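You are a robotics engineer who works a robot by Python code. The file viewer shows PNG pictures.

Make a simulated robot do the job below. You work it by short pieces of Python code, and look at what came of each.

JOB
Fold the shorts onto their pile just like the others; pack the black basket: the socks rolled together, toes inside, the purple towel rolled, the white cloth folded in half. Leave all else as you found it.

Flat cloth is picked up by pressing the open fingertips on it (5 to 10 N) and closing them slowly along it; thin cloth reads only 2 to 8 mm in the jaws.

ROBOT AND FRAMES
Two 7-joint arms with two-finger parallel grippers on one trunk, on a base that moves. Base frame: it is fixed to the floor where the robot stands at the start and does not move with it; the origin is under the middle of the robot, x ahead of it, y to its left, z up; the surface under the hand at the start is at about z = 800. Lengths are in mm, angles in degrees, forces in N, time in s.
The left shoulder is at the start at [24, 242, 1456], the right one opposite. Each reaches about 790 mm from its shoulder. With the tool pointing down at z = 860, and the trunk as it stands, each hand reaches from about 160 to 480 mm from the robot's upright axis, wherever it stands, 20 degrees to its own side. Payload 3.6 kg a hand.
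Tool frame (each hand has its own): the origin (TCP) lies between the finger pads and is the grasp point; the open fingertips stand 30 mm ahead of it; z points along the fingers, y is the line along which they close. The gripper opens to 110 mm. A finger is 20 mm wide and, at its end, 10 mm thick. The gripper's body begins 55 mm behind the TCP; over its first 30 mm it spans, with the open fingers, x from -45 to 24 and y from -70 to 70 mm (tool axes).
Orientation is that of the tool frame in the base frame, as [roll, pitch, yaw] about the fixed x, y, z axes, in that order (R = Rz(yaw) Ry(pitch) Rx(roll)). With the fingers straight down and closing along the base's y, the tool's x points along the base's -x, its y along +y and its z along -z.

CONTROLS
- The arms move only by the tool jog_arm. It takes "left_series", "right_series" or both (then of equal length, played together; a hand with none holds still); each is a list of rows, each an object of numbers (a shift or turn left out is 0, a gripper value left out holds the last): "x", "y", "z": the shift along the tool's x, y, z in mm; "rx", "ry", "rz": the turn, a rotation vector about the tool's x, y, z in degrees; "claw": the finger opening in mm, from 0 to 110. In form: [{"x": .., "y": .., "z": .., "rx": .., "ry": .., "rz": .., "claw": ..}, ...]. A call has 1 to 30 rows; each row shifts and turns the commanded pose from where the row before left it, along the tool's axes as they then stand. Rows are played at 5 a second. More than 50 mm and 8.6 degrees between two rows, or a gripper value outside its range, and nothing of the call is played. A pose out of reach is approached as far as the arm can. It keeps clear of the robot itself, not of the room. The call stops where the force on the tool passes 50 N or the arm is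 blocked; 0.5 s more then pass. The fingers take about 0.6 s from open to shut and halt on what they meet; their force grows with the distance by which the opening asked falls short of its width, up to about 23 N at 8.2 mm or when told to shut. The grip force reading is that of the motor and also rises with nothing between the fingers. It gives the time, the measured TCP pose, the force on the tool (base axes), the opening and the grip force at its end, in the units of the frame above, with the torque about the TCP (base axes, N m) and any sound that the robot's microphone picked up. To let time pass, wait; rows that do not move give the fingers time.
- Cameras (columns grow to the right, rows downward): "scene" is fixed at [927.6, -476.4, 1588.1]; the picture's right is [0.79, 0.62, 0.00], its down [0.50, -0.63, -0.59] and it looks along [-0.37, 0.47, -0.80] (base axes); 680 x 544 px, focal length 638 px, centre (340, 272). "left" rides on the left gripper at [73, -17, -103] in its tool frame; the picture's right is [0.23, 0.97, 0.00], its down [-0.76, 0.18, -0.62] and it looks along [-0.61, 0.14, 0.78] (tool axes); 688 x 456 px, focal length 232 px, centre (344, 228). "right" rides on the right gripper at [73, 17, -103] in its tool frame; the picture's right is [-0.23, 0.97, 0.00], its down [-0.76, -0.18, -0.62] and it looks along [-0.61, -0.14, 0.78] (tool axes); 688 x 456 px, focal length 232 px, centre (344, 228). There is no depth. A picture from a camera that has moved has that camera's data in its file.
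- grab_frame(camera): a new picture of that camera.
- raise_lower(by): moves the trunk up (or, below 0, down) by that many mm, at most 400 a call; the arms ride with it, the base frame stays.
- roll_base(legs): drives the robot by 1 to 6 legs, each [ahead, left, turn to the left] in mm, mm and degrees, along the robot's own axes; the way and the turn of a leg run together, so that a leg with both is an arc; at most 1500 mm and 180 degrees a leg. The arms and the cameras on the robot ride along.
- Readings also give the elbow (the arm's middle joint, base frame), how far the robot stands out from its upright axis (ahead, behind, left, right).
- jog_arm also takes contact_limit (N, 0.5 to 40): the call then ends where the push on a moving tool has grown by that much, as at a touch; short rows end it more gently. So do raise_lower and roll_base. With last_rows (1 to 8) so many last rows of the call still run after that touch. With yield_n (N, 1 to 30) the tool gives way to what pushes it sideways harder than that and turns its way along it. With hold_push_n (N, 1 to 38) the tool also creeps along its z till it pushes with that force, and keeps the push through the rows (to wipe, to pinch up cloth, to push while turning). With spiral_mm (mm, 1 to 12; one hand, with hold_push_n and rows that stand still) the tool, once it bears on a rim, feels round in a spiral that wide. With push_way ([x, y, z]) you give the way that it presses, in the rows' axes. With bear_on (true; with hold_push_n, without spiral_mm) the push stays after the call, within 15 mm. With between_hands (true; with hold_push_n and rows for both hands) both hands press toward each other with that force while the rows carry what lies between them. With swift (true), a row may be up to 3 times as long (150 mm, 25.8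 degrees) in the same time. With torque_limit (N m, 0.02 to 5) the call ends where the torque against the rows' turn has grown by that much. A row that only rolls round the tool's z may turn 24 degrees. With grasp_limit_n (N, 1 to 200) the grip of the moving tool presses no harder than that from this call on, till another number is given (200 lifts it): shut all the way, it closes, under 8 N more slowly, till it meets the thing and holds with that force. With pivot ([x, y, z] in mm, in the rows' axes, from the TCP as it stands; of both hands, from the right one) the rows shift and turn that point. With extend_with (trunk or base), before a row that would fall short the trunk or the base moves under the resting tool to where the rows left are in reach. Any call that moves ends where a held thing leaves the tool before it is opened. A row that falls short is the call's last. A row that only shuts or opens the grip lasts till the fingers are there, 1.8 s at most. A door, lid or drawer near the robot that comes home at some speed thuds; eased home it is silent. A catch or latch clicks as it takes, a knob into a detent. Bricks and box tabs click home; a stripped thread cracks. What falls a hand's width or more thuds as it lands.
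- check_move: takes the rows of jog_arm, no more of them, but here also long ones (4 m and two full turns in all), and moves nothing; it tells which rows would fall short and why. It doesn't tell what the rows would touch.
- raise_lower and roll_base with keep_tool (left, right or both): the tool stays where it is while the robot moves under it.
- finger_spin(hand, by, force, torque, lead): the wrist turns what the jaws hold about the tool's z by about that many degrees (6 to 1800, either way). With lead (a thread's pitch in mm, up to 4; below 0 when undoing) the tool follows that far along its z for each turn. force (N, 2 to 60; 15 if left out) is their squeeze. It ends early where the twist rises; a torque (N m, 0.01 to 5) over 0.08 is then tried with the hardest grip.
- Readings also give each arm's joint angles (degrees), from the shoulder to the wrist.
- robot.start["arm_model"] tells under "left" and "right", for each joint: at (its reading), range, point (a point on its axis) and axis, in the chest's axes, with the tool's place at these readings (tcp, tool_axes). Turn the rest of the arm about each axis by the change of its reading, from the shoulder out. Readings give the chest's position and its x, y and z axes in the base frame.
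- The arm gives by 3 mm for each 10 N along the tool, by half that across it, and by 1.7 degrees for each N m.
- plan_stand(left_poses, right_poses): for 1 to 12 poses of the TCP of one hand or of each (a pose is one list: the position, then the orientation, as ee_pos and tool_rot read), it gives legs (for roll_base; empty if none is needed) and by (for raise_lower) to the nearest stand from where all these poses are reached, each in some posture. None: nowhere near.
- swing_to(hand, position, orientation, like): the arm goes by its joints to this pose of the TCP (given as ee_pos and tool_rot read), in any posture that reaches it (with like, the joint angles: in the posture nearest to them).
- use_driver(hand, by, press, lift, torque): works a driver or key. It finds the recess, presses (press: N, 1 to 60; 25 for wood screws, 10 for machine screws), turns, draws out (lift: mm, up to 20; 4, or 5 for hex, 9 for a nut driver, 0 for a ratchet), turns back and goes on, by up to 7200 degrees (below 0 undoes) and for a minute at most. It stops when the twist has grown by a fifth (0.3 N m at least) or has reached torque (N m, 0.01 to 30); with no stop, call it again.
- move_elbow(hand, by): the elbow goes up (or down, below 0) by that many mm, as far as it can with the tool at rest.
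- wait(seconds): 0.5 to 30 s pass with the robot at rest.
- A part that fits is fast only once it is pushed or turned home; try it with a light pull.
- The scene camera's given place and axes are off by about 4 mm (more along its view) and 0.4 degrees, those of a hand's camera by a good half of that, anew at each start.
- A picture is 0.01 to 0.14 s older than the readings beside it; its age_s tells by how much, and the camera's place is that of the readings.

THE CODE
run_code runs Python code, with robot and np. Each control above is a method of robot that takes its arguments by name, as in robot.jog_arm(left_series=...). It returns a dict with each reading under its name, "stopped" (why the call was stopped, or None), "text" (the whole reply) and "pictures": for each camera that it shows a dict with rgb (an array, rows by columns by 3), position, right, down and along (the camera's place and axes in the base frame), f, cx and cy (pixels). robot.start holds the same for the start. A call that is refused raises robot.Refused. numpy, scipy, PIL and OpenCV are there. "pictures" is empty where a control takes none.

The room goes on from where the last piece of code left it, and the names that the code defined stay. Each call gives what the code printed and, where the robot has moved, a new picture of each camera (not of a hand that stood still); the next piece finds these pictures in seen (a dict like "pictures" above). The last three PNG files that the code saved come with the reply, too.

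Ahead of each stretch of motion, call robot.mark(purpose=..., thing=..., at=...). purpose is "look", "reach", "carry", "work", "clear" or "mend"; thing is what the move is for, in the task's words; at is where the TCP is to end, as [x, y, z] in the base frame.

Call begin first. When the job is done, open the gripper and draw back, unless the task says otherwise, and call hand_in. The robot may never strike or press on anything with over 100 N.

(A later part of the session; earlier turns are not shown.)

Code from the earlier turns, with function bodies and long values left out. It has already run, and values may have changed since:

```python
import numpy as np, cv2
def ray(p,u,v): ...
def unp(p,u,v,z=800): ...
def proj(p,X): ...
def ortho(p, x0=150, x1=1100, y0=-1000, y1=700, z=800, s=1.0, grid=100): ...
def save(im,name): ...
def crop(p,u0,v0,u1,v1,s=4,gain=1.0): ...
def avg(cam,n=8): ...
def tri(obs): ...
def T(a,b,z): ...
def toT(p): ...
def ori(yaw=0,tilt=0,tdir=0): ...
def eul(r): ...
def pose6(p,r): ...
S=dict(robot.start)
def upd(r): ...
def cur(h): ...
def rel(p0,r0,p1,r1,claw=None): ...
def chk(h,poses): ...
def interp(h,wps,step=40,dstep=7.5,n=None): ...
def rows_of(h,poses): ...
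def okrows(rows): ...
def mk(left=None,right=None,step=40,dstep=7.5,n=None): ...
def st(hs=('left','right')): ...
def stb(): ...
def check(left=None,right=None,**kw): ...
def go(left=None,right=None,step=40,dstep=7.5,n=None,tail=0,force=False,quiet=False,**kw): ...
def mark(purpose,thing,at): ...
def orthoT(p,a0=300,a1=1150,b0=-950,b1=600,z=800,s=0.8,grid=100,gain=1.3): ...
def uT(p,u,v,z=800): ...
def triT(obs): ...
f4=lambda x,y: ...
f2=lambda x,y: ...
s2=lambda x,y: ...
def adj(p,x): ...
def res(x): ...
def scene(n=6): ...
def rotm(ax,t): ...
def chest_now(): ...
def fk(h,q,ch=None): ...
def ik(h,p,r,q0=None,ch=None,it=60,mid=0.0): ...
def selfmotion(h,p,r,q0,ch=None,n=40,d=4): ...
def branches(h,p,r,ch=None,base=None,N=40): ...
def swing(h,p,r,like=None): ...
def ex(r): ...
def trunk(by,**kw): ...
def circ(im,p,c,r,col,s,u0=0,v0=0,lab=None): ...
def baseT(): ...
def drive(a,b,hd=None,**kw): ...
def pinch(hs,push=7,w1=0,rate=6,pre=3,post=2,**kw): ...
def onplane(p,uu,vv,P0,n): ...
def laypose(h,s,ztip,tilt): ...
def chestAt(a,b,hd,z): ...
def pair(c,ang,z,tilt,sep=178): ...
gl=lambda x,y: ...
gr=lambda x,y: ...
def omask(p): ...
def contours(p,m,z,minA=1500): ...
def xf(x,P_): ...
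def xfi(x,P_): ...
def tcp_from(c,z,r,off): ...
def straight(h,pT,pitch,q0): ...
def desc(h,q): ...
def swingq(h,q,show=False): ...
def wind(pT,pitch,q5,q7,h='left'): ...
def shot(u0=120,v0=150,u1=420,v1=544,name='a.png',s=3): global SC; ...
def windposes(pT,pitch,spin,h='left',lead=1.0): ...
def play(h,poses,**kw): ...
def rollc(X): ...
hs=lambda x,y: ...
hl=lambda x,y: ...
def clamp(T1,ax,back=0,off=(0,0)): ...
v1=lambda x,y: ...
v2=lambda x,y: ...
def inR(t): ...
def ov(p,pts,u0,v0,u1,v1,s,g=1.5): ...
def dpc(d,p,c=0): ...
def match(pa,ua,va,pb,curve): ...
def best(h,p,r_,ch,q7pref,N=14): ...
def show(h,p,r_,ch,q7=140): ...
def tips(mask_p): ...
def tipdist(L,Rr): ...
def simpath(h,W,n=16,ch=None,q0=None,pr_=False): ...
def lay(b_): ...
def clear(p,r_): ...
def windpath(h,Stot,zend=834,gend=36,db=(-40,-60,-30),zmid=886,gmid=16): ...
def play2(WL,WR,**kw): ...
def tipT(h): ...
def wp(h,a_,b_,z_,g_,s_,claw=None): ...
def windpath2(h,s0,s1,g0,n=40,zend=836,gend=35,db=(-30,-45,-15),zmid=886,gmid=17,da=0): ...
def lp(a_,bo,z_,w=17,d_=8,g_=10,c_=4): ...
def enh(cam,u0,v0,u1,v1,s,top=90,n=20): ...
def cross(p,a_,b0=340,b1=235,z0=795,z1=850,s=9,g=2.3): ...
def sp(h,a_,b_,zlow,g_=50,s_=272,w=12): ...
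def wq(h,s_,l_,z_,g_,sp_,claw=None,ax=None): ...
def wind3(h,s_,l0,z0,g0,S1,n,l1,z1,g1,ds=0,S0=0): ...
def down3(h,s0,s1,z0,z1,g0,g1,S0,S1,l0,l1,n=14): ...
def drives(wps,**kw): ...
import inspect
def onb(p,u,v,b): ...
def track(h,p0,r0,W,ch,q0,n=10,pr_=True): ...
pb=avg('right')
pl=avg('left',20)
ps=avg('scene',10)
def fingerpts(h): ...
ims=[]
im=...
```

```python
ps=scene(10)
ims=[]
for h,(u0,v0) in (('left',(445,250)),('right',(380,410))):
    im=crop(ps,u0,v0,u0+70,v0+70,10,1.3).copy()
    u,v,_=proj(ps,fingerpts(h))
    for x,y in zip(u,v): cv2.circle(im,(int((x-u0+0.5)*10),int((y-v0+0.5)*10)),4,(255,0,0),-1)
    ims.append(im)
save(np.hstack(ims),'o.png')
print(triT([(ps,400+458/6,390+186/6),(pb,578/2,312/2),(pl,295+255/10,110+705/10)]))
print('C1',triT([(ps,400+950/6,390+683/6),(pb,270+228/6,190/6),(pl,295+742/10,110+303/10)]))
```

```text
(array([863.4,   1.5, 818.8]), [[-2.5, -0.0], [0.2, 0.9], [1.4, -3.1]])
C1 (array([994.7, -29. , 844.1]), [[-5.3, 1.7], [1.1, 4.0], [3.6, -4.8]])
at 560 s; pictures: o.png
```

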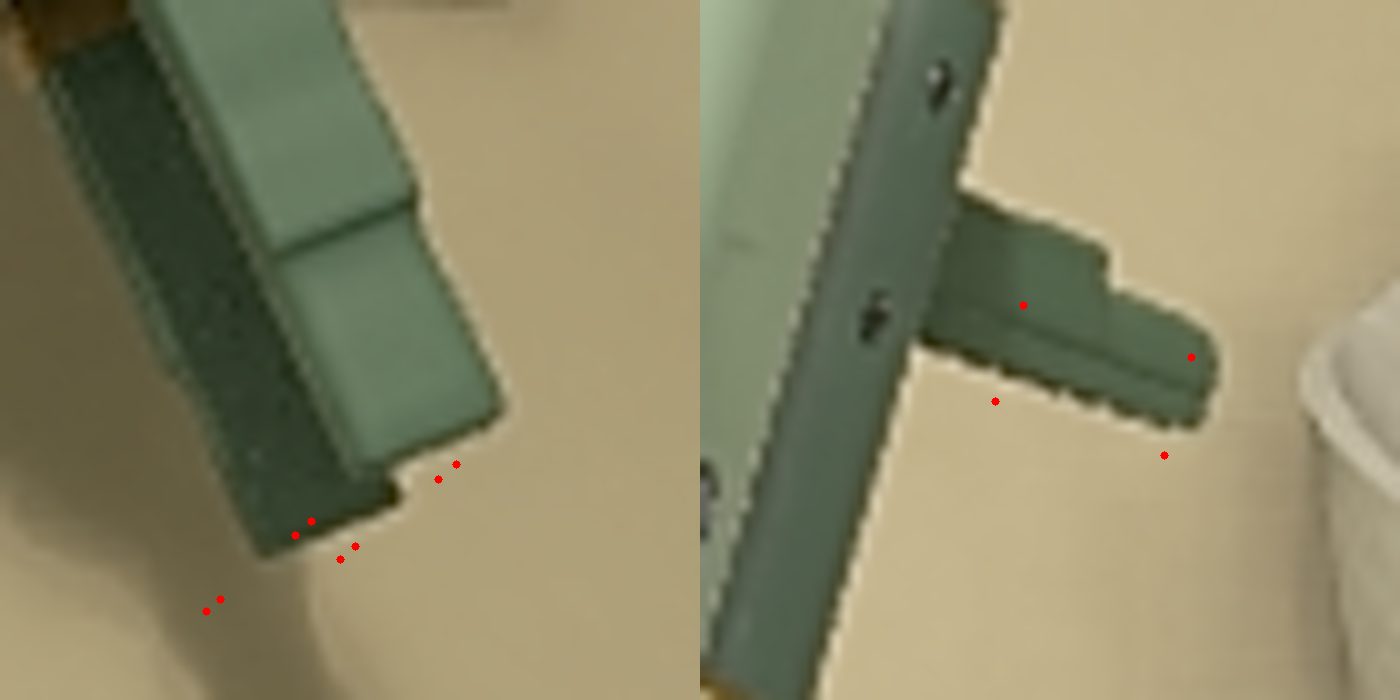

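```python
mark('reach','white cloth',T(865,-10,835))
r=go(right=[(T(865,-70,925),ori(140,14,50),52),(T(865,-12,880),ori(132,2,20),52),(T(865,-10,858),ori(132,0,0),52)],step=30,tail=1,grasp_limit_n=20)
pl=avg('left'); pr=avg('right')
save(np.ascontiguousarray(np.rot90(crop(pl,285,110,405,245,7,1.3),1)),'l.png'); save(crop(pr,200,40,500,290,4,1.2),'r.png')
```

```text
["right joints allow a turn about the tool's z of: [220.0, -120.0]"]
right T [865.6 -10.3 857.7] z [ 0. -0. -1.] y [-0.75 -0.67 -0.  ] w 53.0 g 0.1 F [ 0.1 -0.2  0.7] q [49, 36, -54, 62, 85, -94, -52] elb [ 673. -214. 1121.]
at 563 s; pictures: scene, right, l.png, r.png
```

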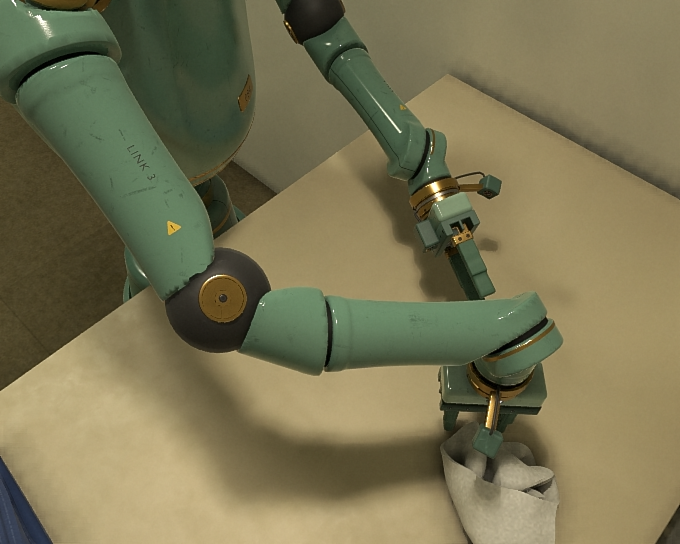

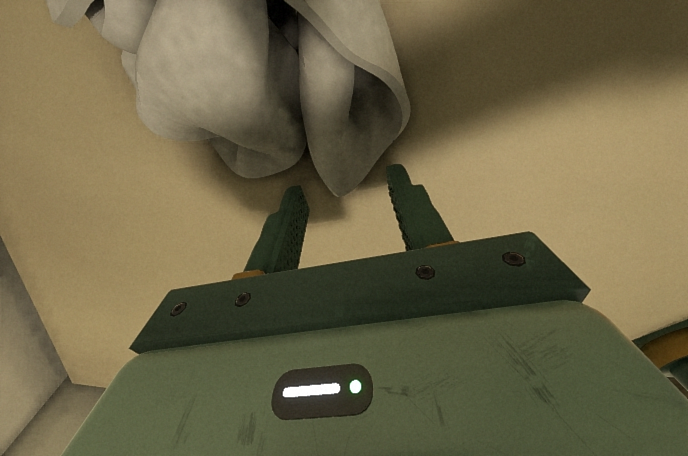

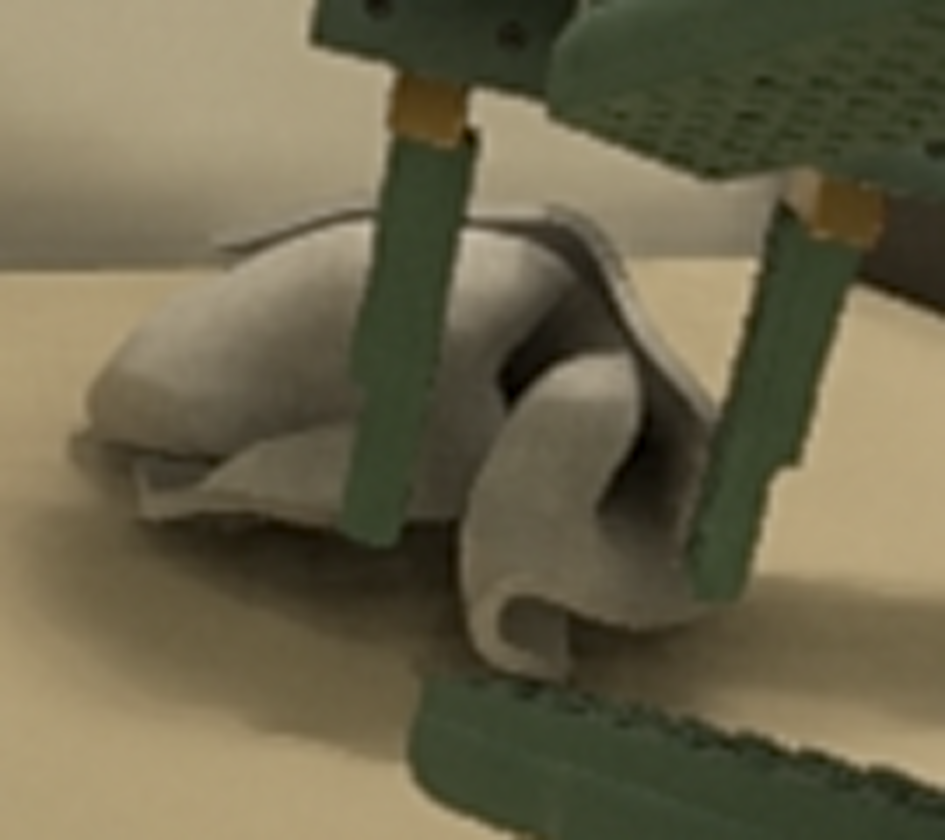

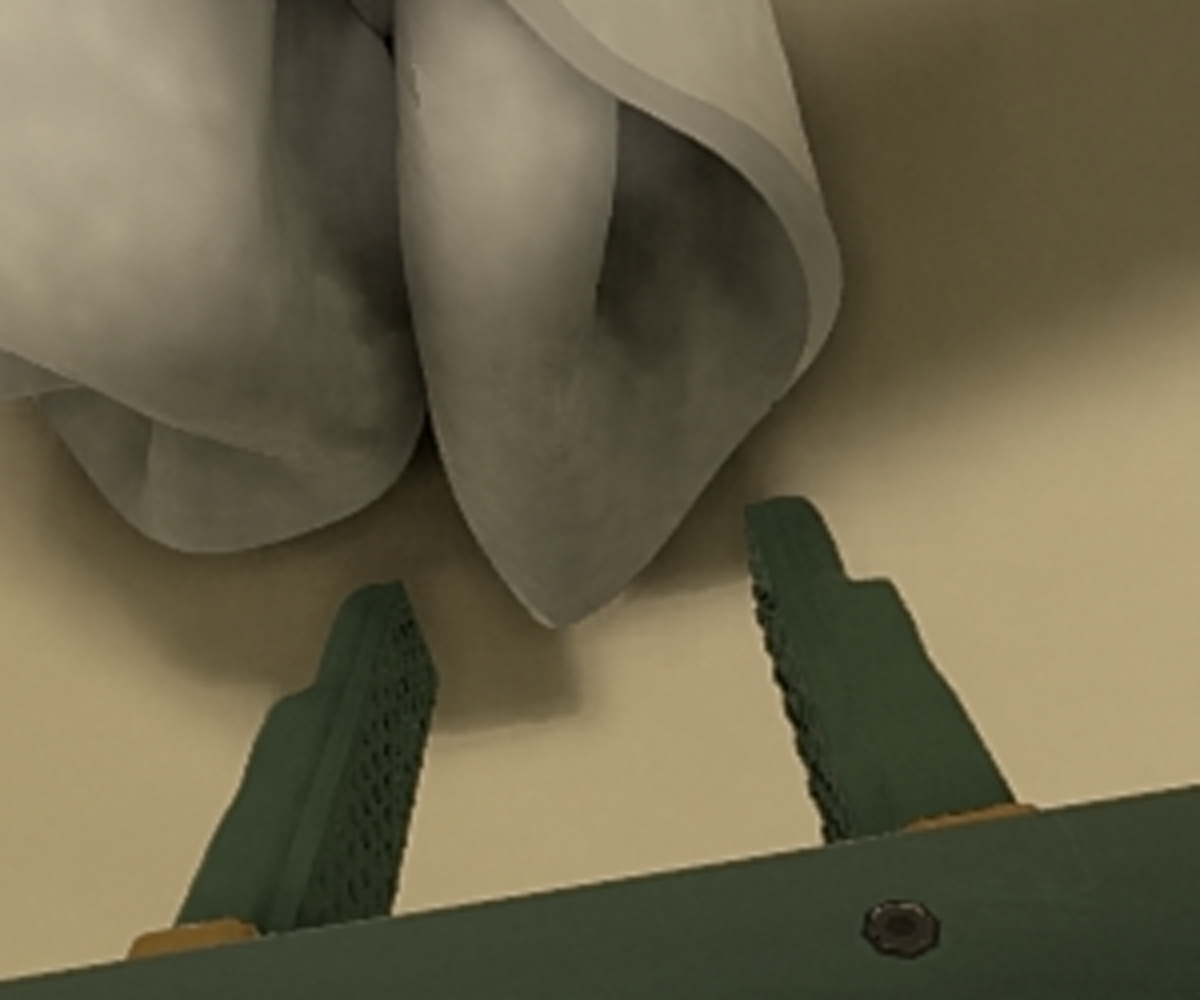

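```python
print(uT(pr,200+553/4,40+628/4,820),uT(pr,200+625/4,40+597/4,805),triT([(pr,200+553/4,40+628/4),(pb,578/2,312/2)]))
r=go(right=[(T(866,-11,839),ori(132,0,0))],step=8,quiet=True)
pinch(['right'],push=4,rate=8,pre=3,post=2)
pl=avg('left'); pr=avg('right')
save(np.ascontiguousarray(np.rot90(crop(pl,285,110,405,245,7,1.3),1)),'l.png'); save(crop(pr,200,40,500,290,4,1.2),'r.png')
```

```text
[8.64e+02 3.00e-01 8.20e+02] [851.3  -4.2 805. ] (array([865. ,  -1.5, 823.2]), [[-0.2, -0.2], [-0.1, 0.1]])
["right joints allow a turn about the tool's z of: [230.0, -110.0]"]
right T [865.5 -10.9 833. ] z [ 0.  0. -1.] y [-0.74 -0.67 -0.01] w 12.2 g 18.4 F [-1.  -0.4  5.3] q [48, 34, -54, 56, 82, -89, -57] elb [ 668. -204. 1113.]
at 568 s; pictures: scene, right, l.png, r.png
```

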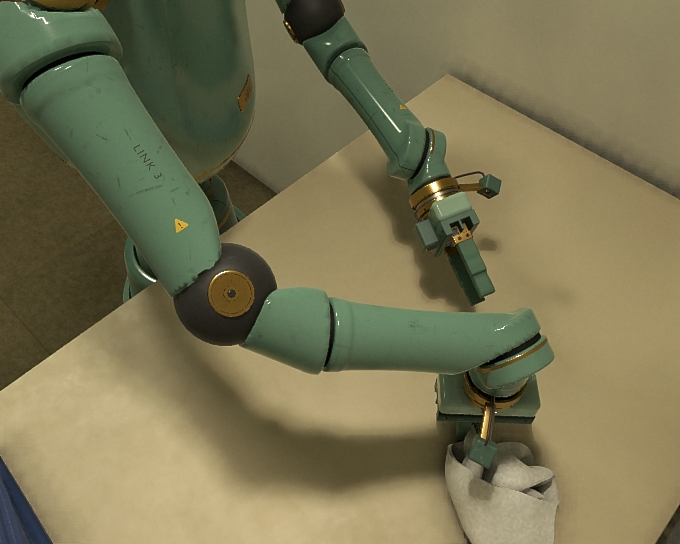

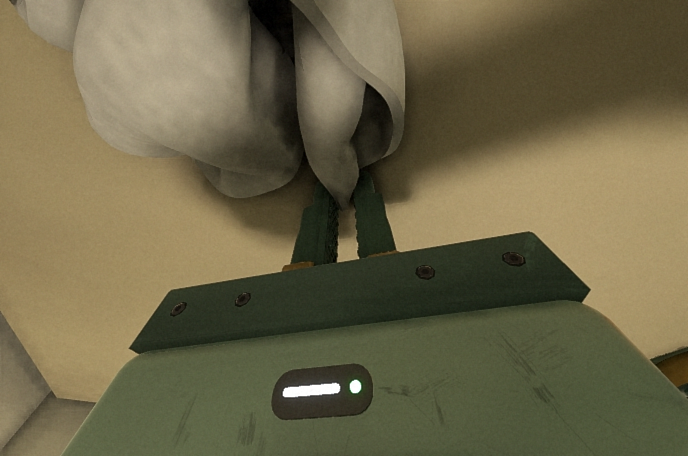

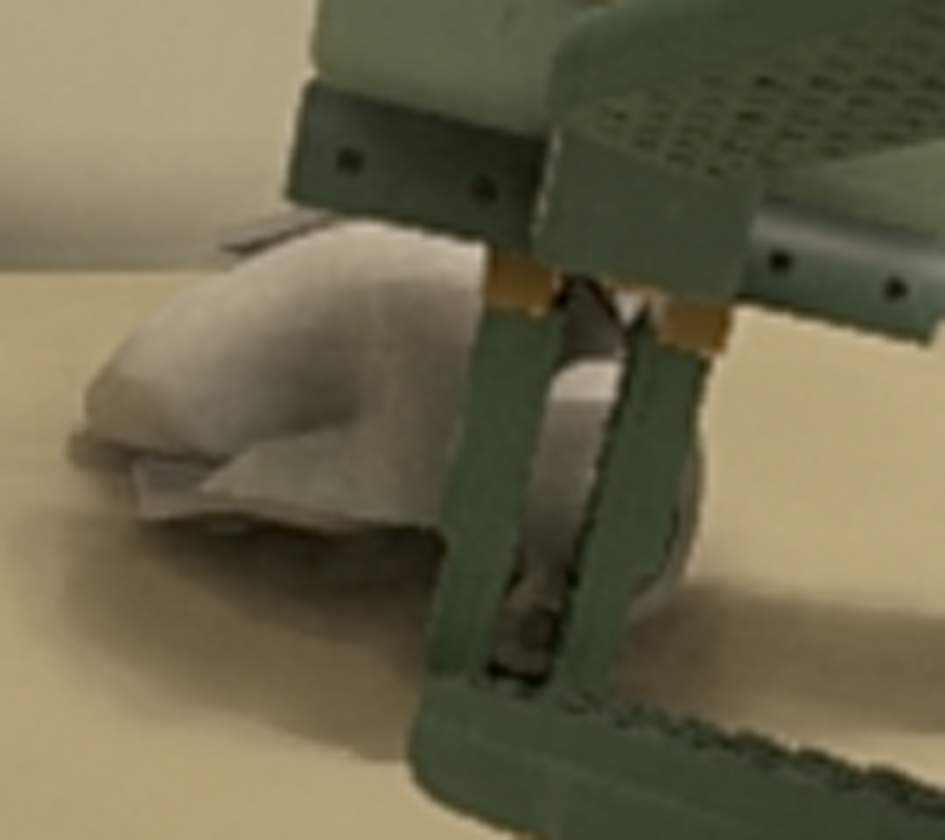

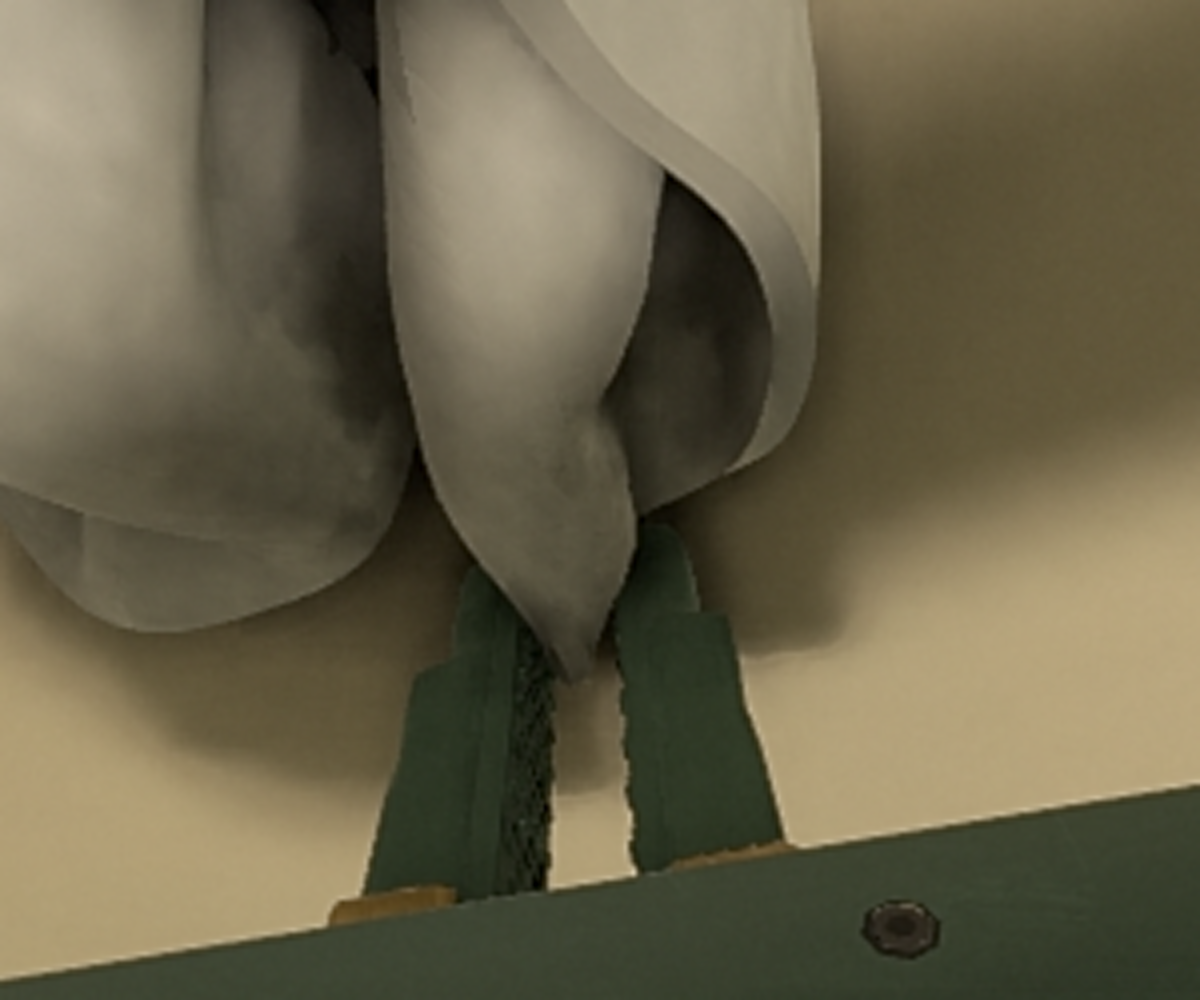

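```python
for cam in (100,135,170):
    W=[(T(855,-20,920),ori(128,10,40)),(T(810,-50,1070),dpc(40,-50,(93+cam)/2)),(T(760,-60,1215),dpc(45,-15,cam))]
    print(cam,check(right=W)); print(simpath('right',W,n=14))
```

```text
100 right hand would fall short: row 10, 11 (row 10: joint 4 at its end (1 is at the shoulder); short by 11.0 mm and 3.0 degrees; the last pose is in reach with the trunk moved by 100.0 mm; with extend_with the robot looks for a place from which the rows are in reach)
(np.float64(36.593391364314904), array([ 43.0212303 , 105.09013196, -53.88627424, 142.        ,
         2.24063363, -28.80534541,  27.52127575]))
135 right hand would fall short: row 12, 13 (row 12: joint 4 at its end (1 is at the shoulder); short by 10.0 mm and 2.0 degrees; the last pose is in reach with the trunk moved by 100.0 mm; with extend_with the robot looks for a place from which the rows are in reach)
(np.float64(36.569670153299334), array([ 43.34424527, 105.03208959, -54.16760059, 142.        ,
         2.40740786, -28.79609359,  62.28750807]))
170 right hand would fall short: row 15, 16 (row 15: joint 4 at its end (1 is at the shoulder); short by 12.0 mm and 4.0 degrees; the last pose is in reach with the trunk moved by 100.0 mm; with extend_with the robot looks for a place from which the rows are in reach)
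(np.float64(36.574245264937105), array([ 44.42306218, 104.83347597, -55.07317703, 142.        ,
         3.05124078, -28.76414074,  96.44476981]))
at 568 s; pictures: scene
```

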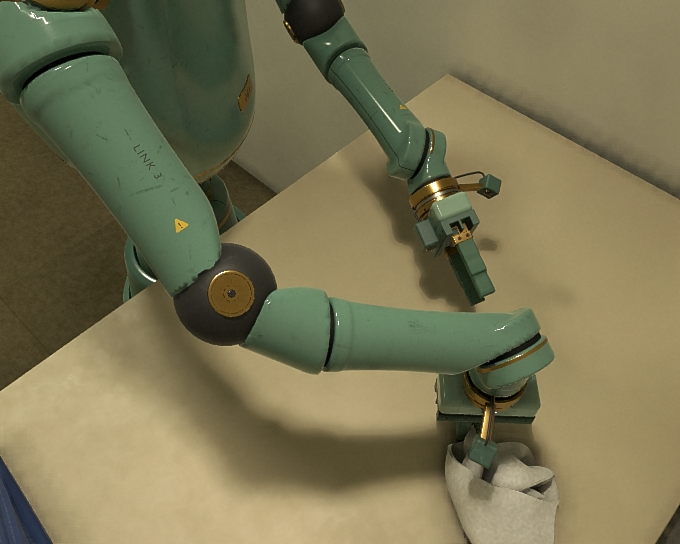

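```python
W=[(T(858,-15,920),ori(130,10,40)),(T(845,-25,1070),dpc(45,-50,105)),(T(830,-25,1210),dpc(52,-15,120))]
print(check(right=W)); print(simpath('right',W,n=14))
mark('work','white cloth',T(830,-25,1210))
r=go(right=W,step=25,tail=3)
pl=avg('left'); pr=avg('right'); ps=scene()
save(np.ascontiguousarray(np.rot90(crop(pl,200,0,688,330,2.5,1.3),1)),'l.png'); save(crop(pr,0,0,688,456,2,1.2),'r.png')
```

```text
every row is in reach
(np.float64(0.1543909281092129), array([ 18.22077466,  92.14857569, -23.19098201, 130.0487435 ,
        22.54741594, -25.78448996,  20.83962478]))
["right joints allow a turn about the tool's z of: [150.0, -300.0]"]
right T [ 832.6  -23.7 1209.5] z [ 0.6   0.76 -0.26] y [-0.54  0.13 -0.83] w 2.6 g 22.7 F [-0.7  0.6  0.6] q [19, 91, -23, 130, 26, -27, 18] elb [ 610. -434. 1297.]
at 573 s; pictures: scene, right, l.png, r.png
```

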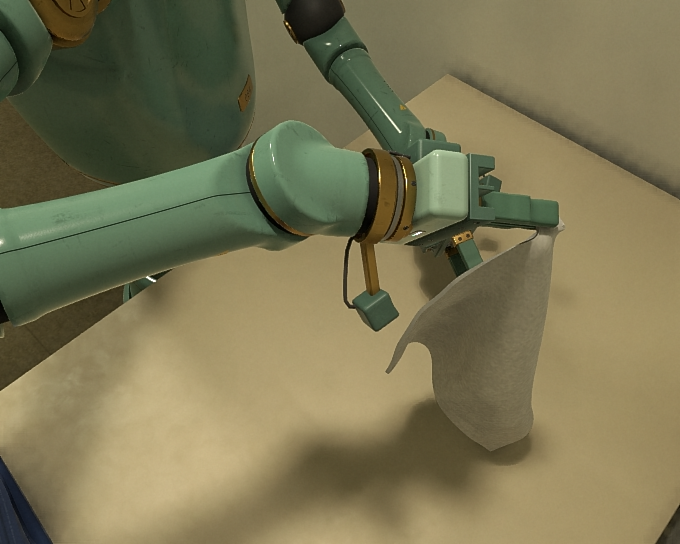

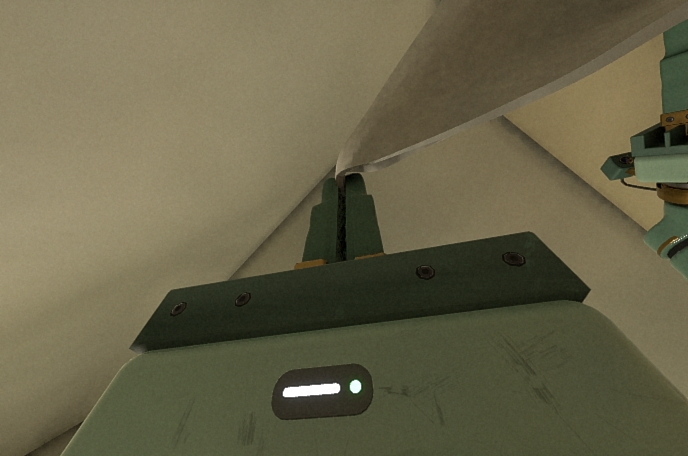

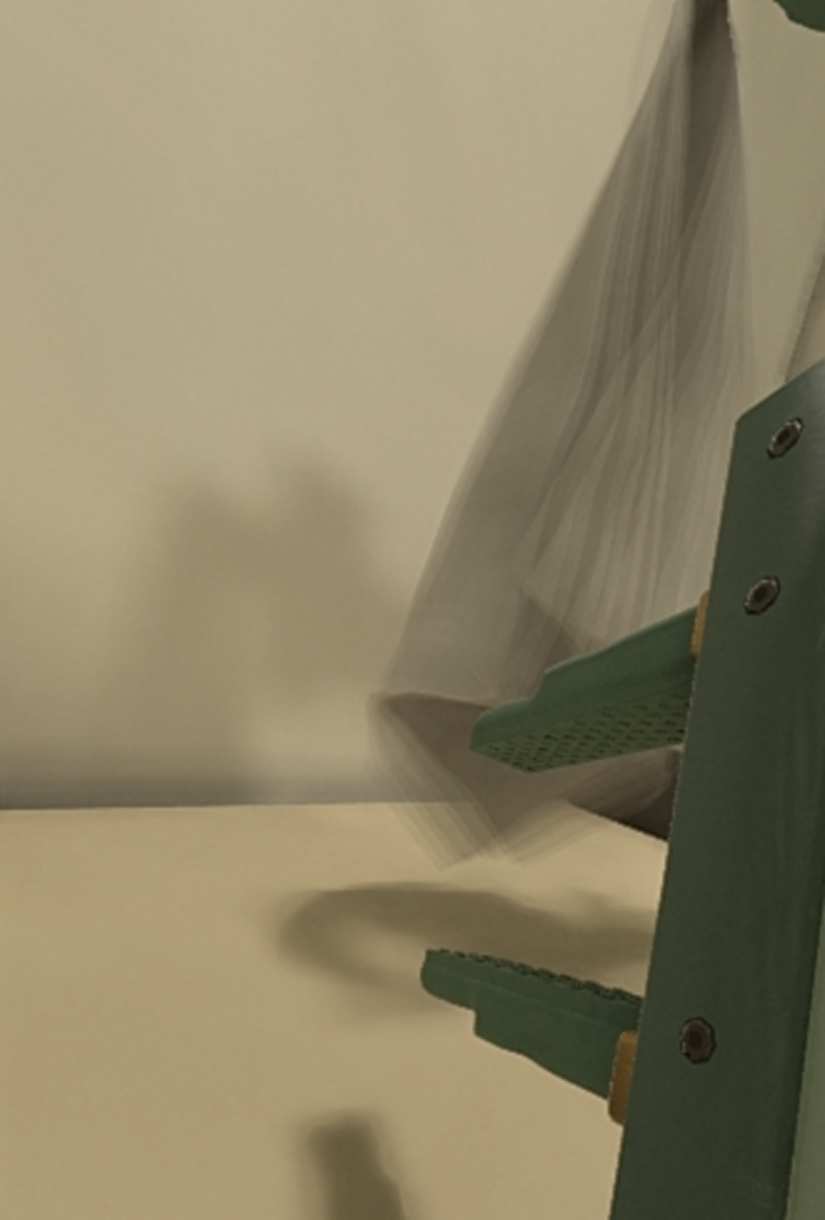

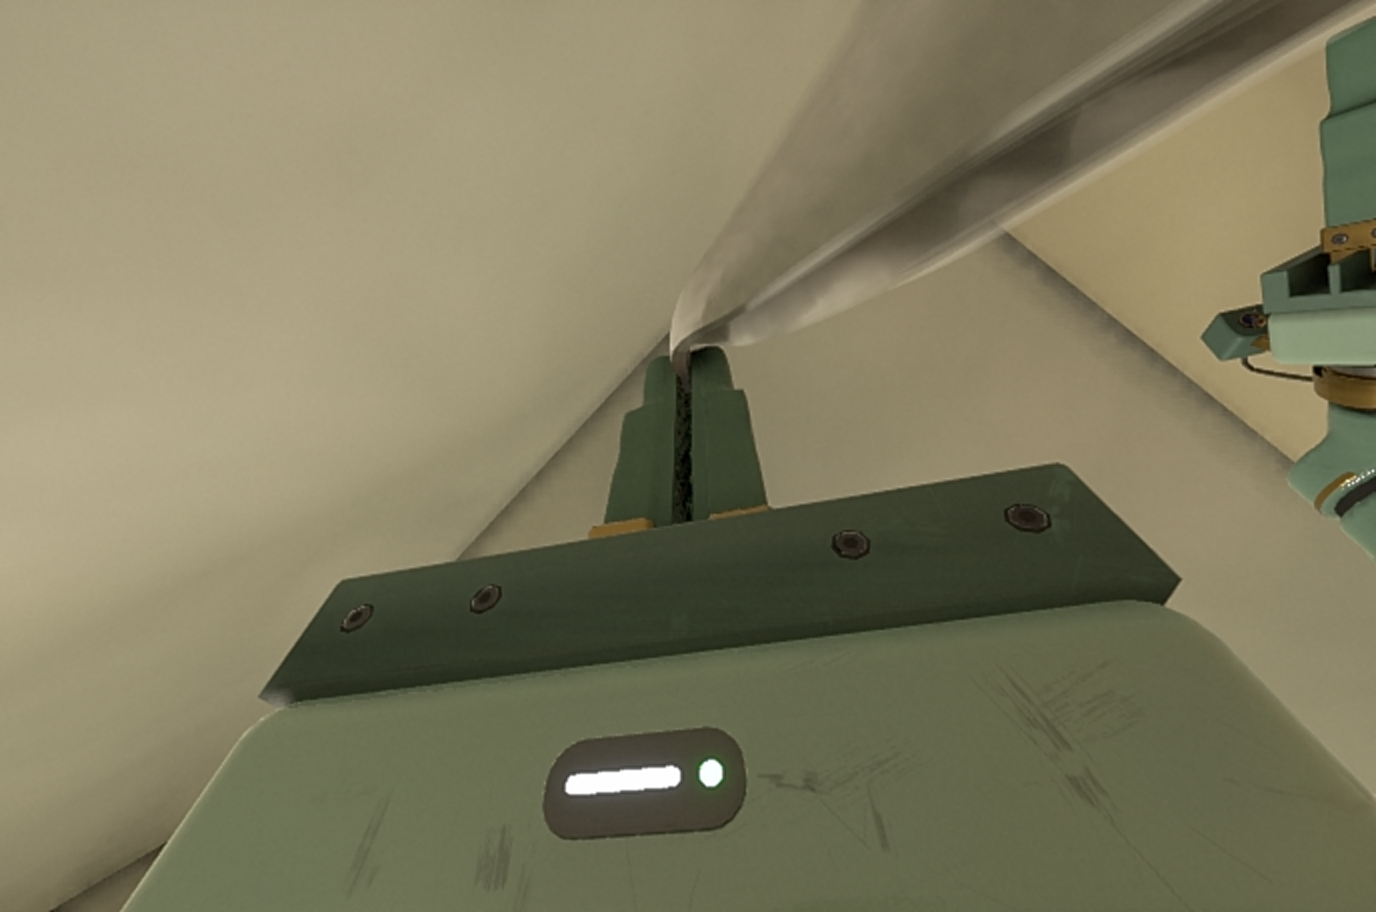

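```python
upd(robot.wait(seconds=2.5)); st()
pl=avg('left',3); pr=avg('right',3); ps=scene(3)
save(np.ascontiguousarray(np.rot90(crop(pl,250,60,688,330,3,1.3),1)),'l.png'); save(crop(pr,290,100,420,230,7,1.2),'r.png'); save(crop(ps,360,170,620,480,3.5,1.2),'s.png')
```

```text
left T [750.7 109.9 905. ] z [ 0.86 -0.35 -0.37] y [ 0.28 -0.3   0.91] w 49.7 g 0.1 F [ 0.1 -0.2  0. ] q [33, -7, -56, 61, 40, -19, -112] elb [ 314.  251. 1035.]
right T [ 832.6  -23.7 1209.6] z [ 0.6   0.76 -0.26] y [-0.54  0.13 -0.83] w 2.6 g 23.1 F [-0.5  0.7  0.5] q [19, 91, -23, 130, 26, -27, 18] elb [ 610. -434. 1297.]
at 578 s; pictures: scene, l.png, r.png, s.png
```

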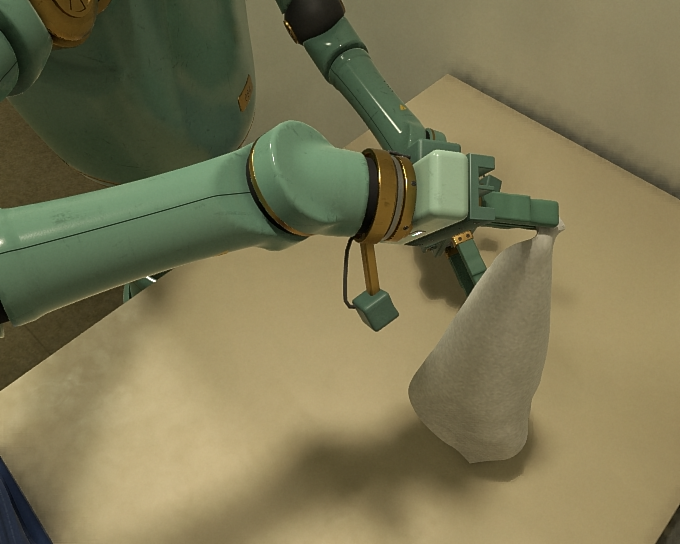

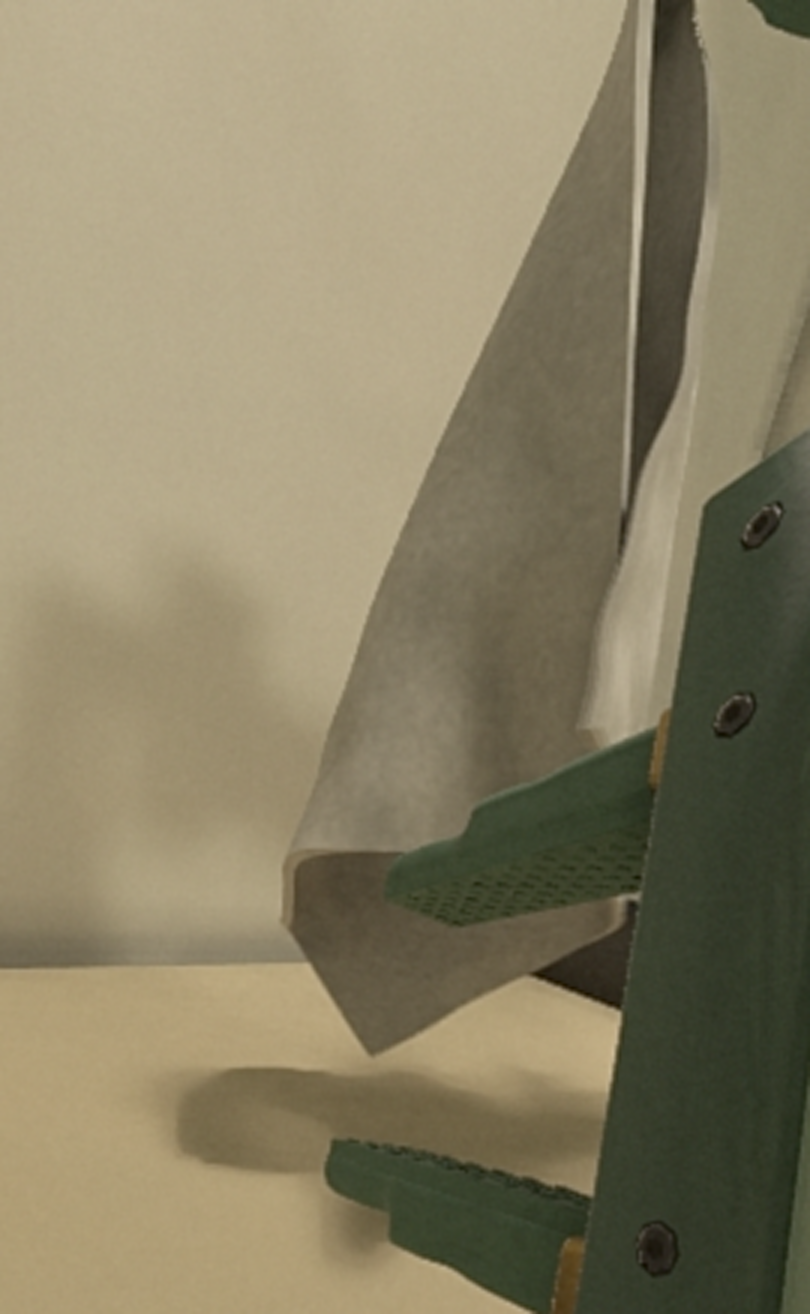

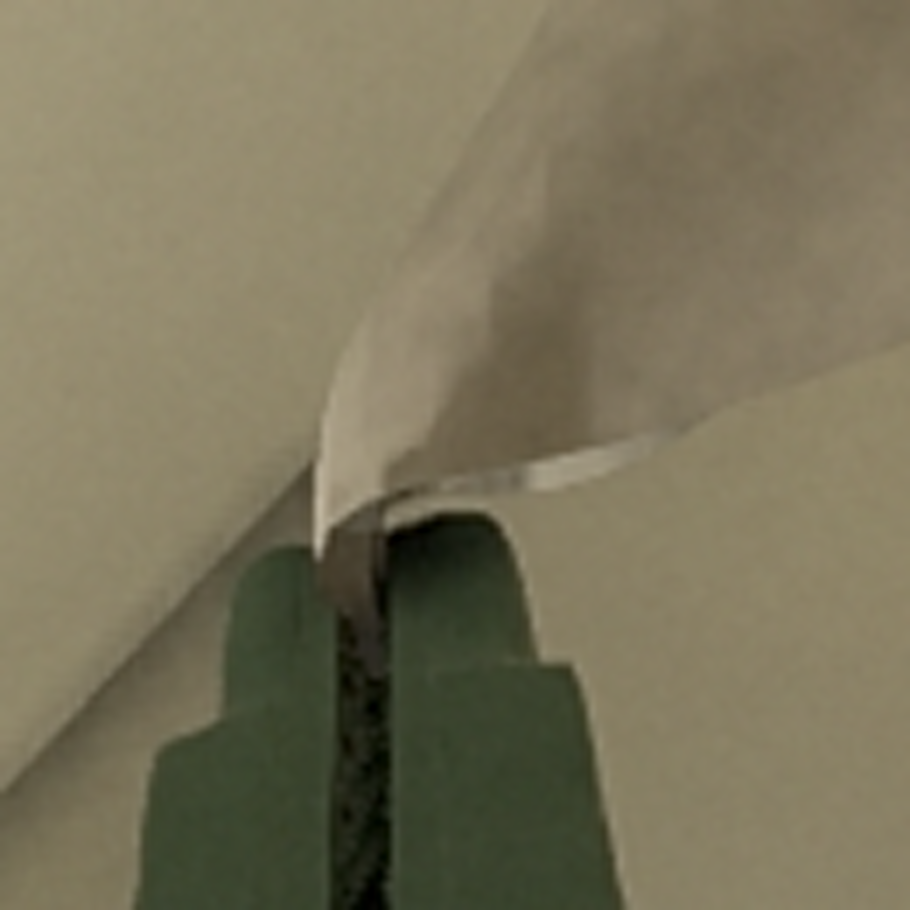

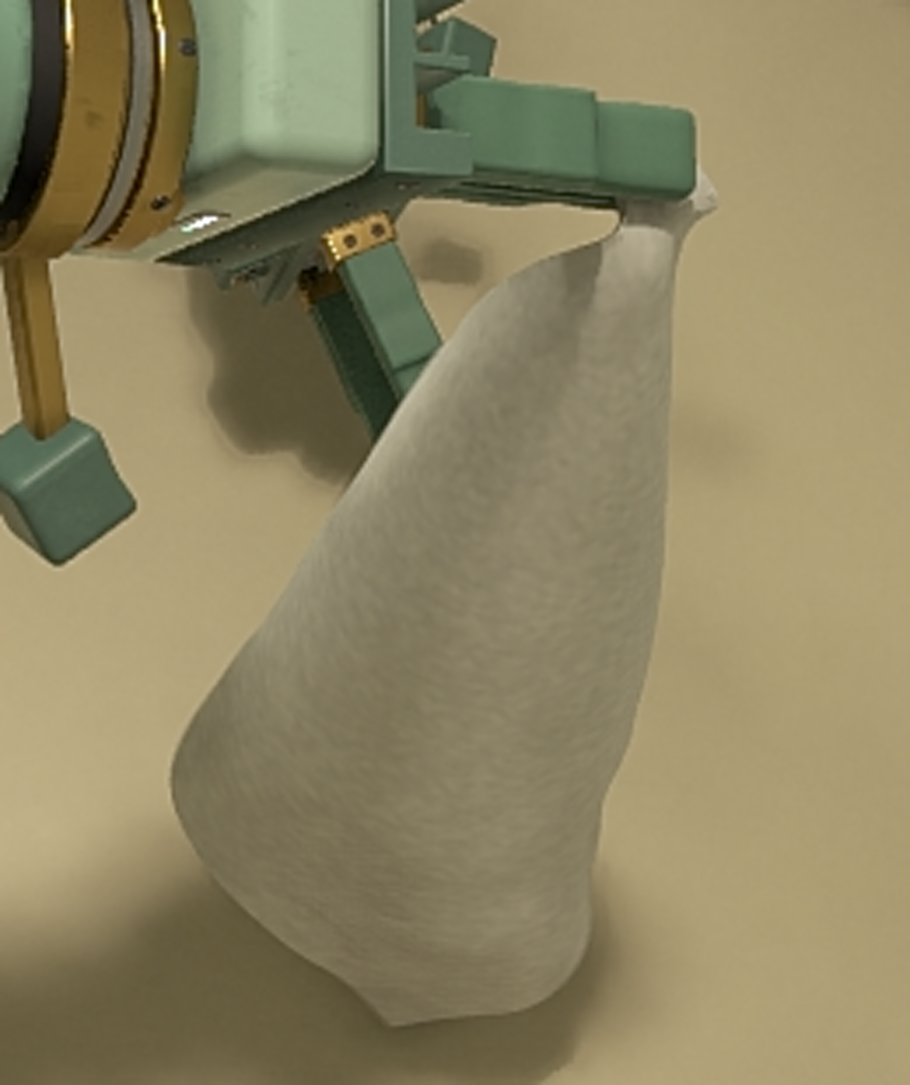

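```python
mark('reach','white cloth',cur('left')[0])
drive(240,-14,0,keep_tool='both')
pl=avg('left',2); ps=scene(2)
save(np.ascontiguousarray(np.rot90(crop(pl,250,60,688,330,3,1.3),1)),'l.png'); save(crop(ps,360,170,620,480,3.5,1.2),'s.png')
```

```text
left T [750.  112.6 904.7] z [ 0.86 -0.35 -0.38] y [ 0.28 -0.3   0.91] w 49.7 g 0.1 F [ 0.2 -0.3  0.1] q [5, 10, -20, 96, 21, -30, -96] elb [313. 274. 986.]
right T [ 832.8  -21.7 1209.4] z [ 0.59  0.76 -0.27] y [-0.54  0.13 -0.83] w 2.6 g 23.2 F [-0.1  1.   1.2] q [65, 27, -55, 96, 69, -43, -43] elb [ 544. -376. 1169.]
base [238.1 -16.8   0. ] hd 0.0 chest [ 263.  -15. 1296.] bow 3.9 trunk [-409.0, 354.0] out [620.0, 330.0, 350.0, 440.0] t 583.4
at 584 s; pictures: scene, l.png, s.png
```

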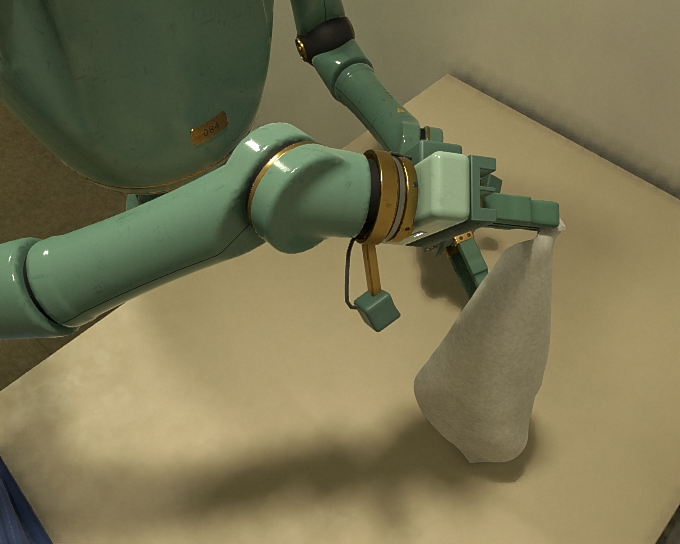

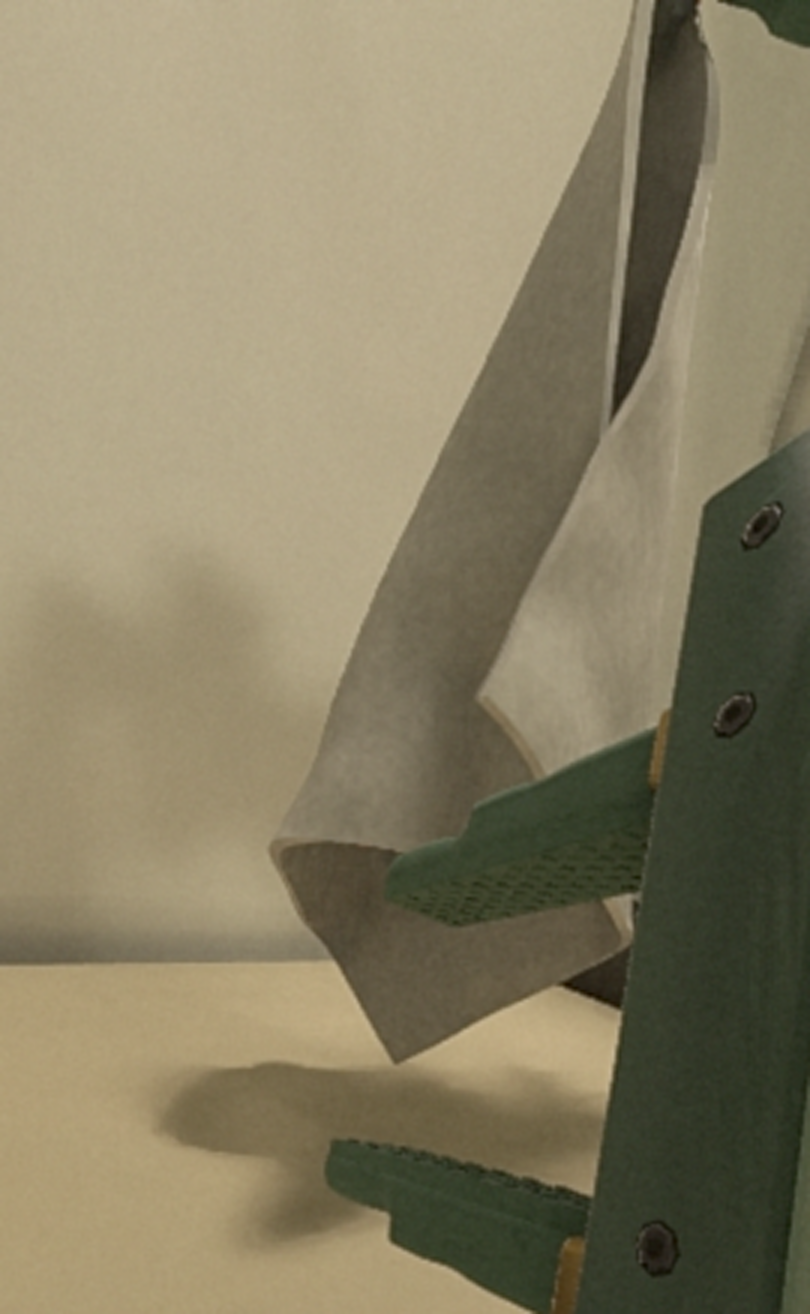

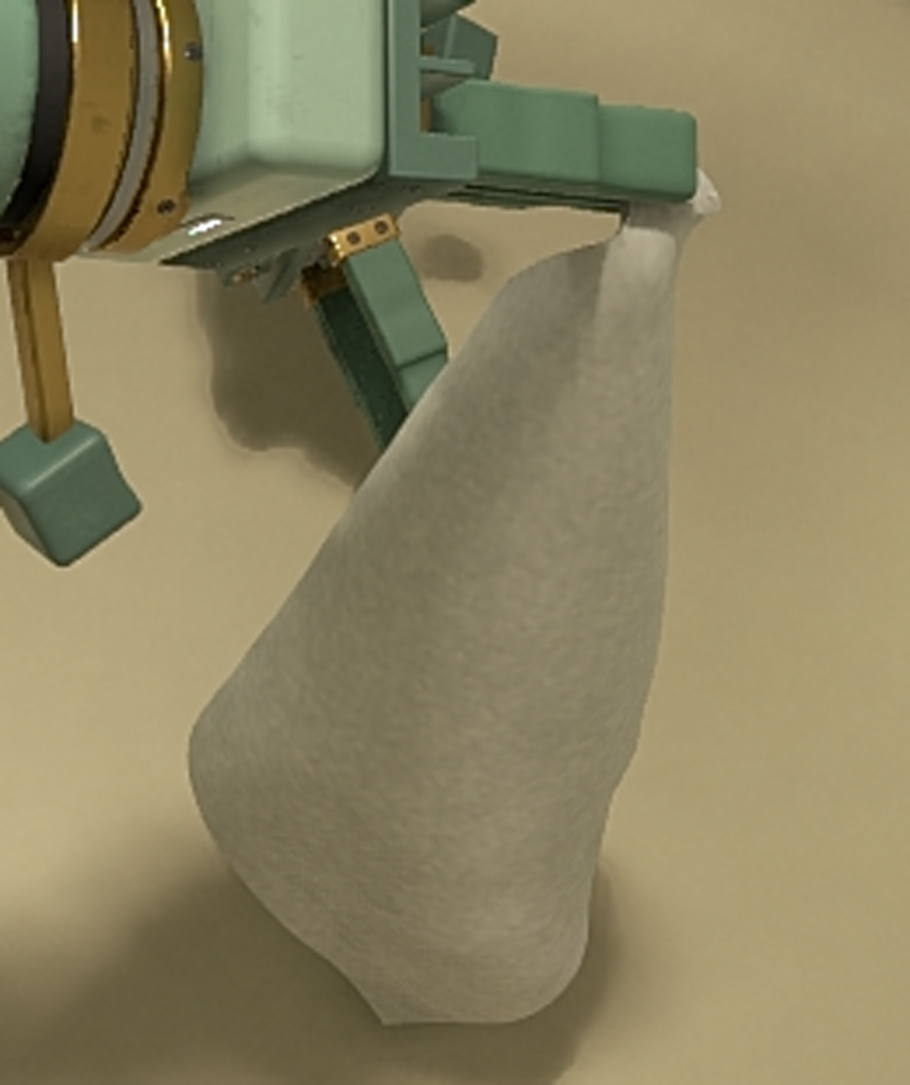

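```python
import time
fr=[]
for i in range(8):
    fr.append(robot.grab_frame(camera='left')['pictures']['left']); time.sleep(0.2)
ims=[np.ascontiguousarray(np.rot90(crop(p,320,130,520,310,2,1.3),1)) for p in fr]
save(np.vstack([np.hstack(ims[:4]),np.hstack(ims[4:])]),'l.png')
def ray(p,u,v):
    d=np.array(p['along'])+(u-p['cx'])/p['f']*np.array(p['right'])+(v-p['cy'])/p['f']*np.array(p['down'])
    return toT(np.array(p['position'])),toT(d/np.linalg.norm(d))
def unrot(x,y,u0,v0,u1,v1,s): return u1-y/s, v0+x/s
ps=scene(2)
print('bottom',triT([(pl,*unrot(397,1062,250,60,688,330,3)),(ps,360+385/3.5,170+1022/3.5)]))
print('tip',toT(cur('right')[0]+cur('right')[1].apply([8,0,25])).round())
o,d=ray(pl,*unrot(478,697,250,60,688,330,3))
G=toT(cur('right')[0]+cur('right')[1].apply([8,0,25]))
for t in range(160,320,20): x=o+d*t; print(t,x.round(),round(np.linalg.norm(x-G)))
```

```text
bottom (array([889.1,  44.5, 818.5]), [[-8.2, -55.3], [39.8, -49.8]])
tip [ 852.   -8. 1199.]
160 [784.  92. 963.] 265
180 [796.  76. 966.] 254
200 [808.  60. 969.] 243
220 [820.  45. 973.] 235
240 [832.  29. 976.] 227
260 [844.  13. 979.] 221
280 [856.  -3. 982.] 217
300 [868. -18. 985.] 215
at 584 s; pictures: l.png
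```

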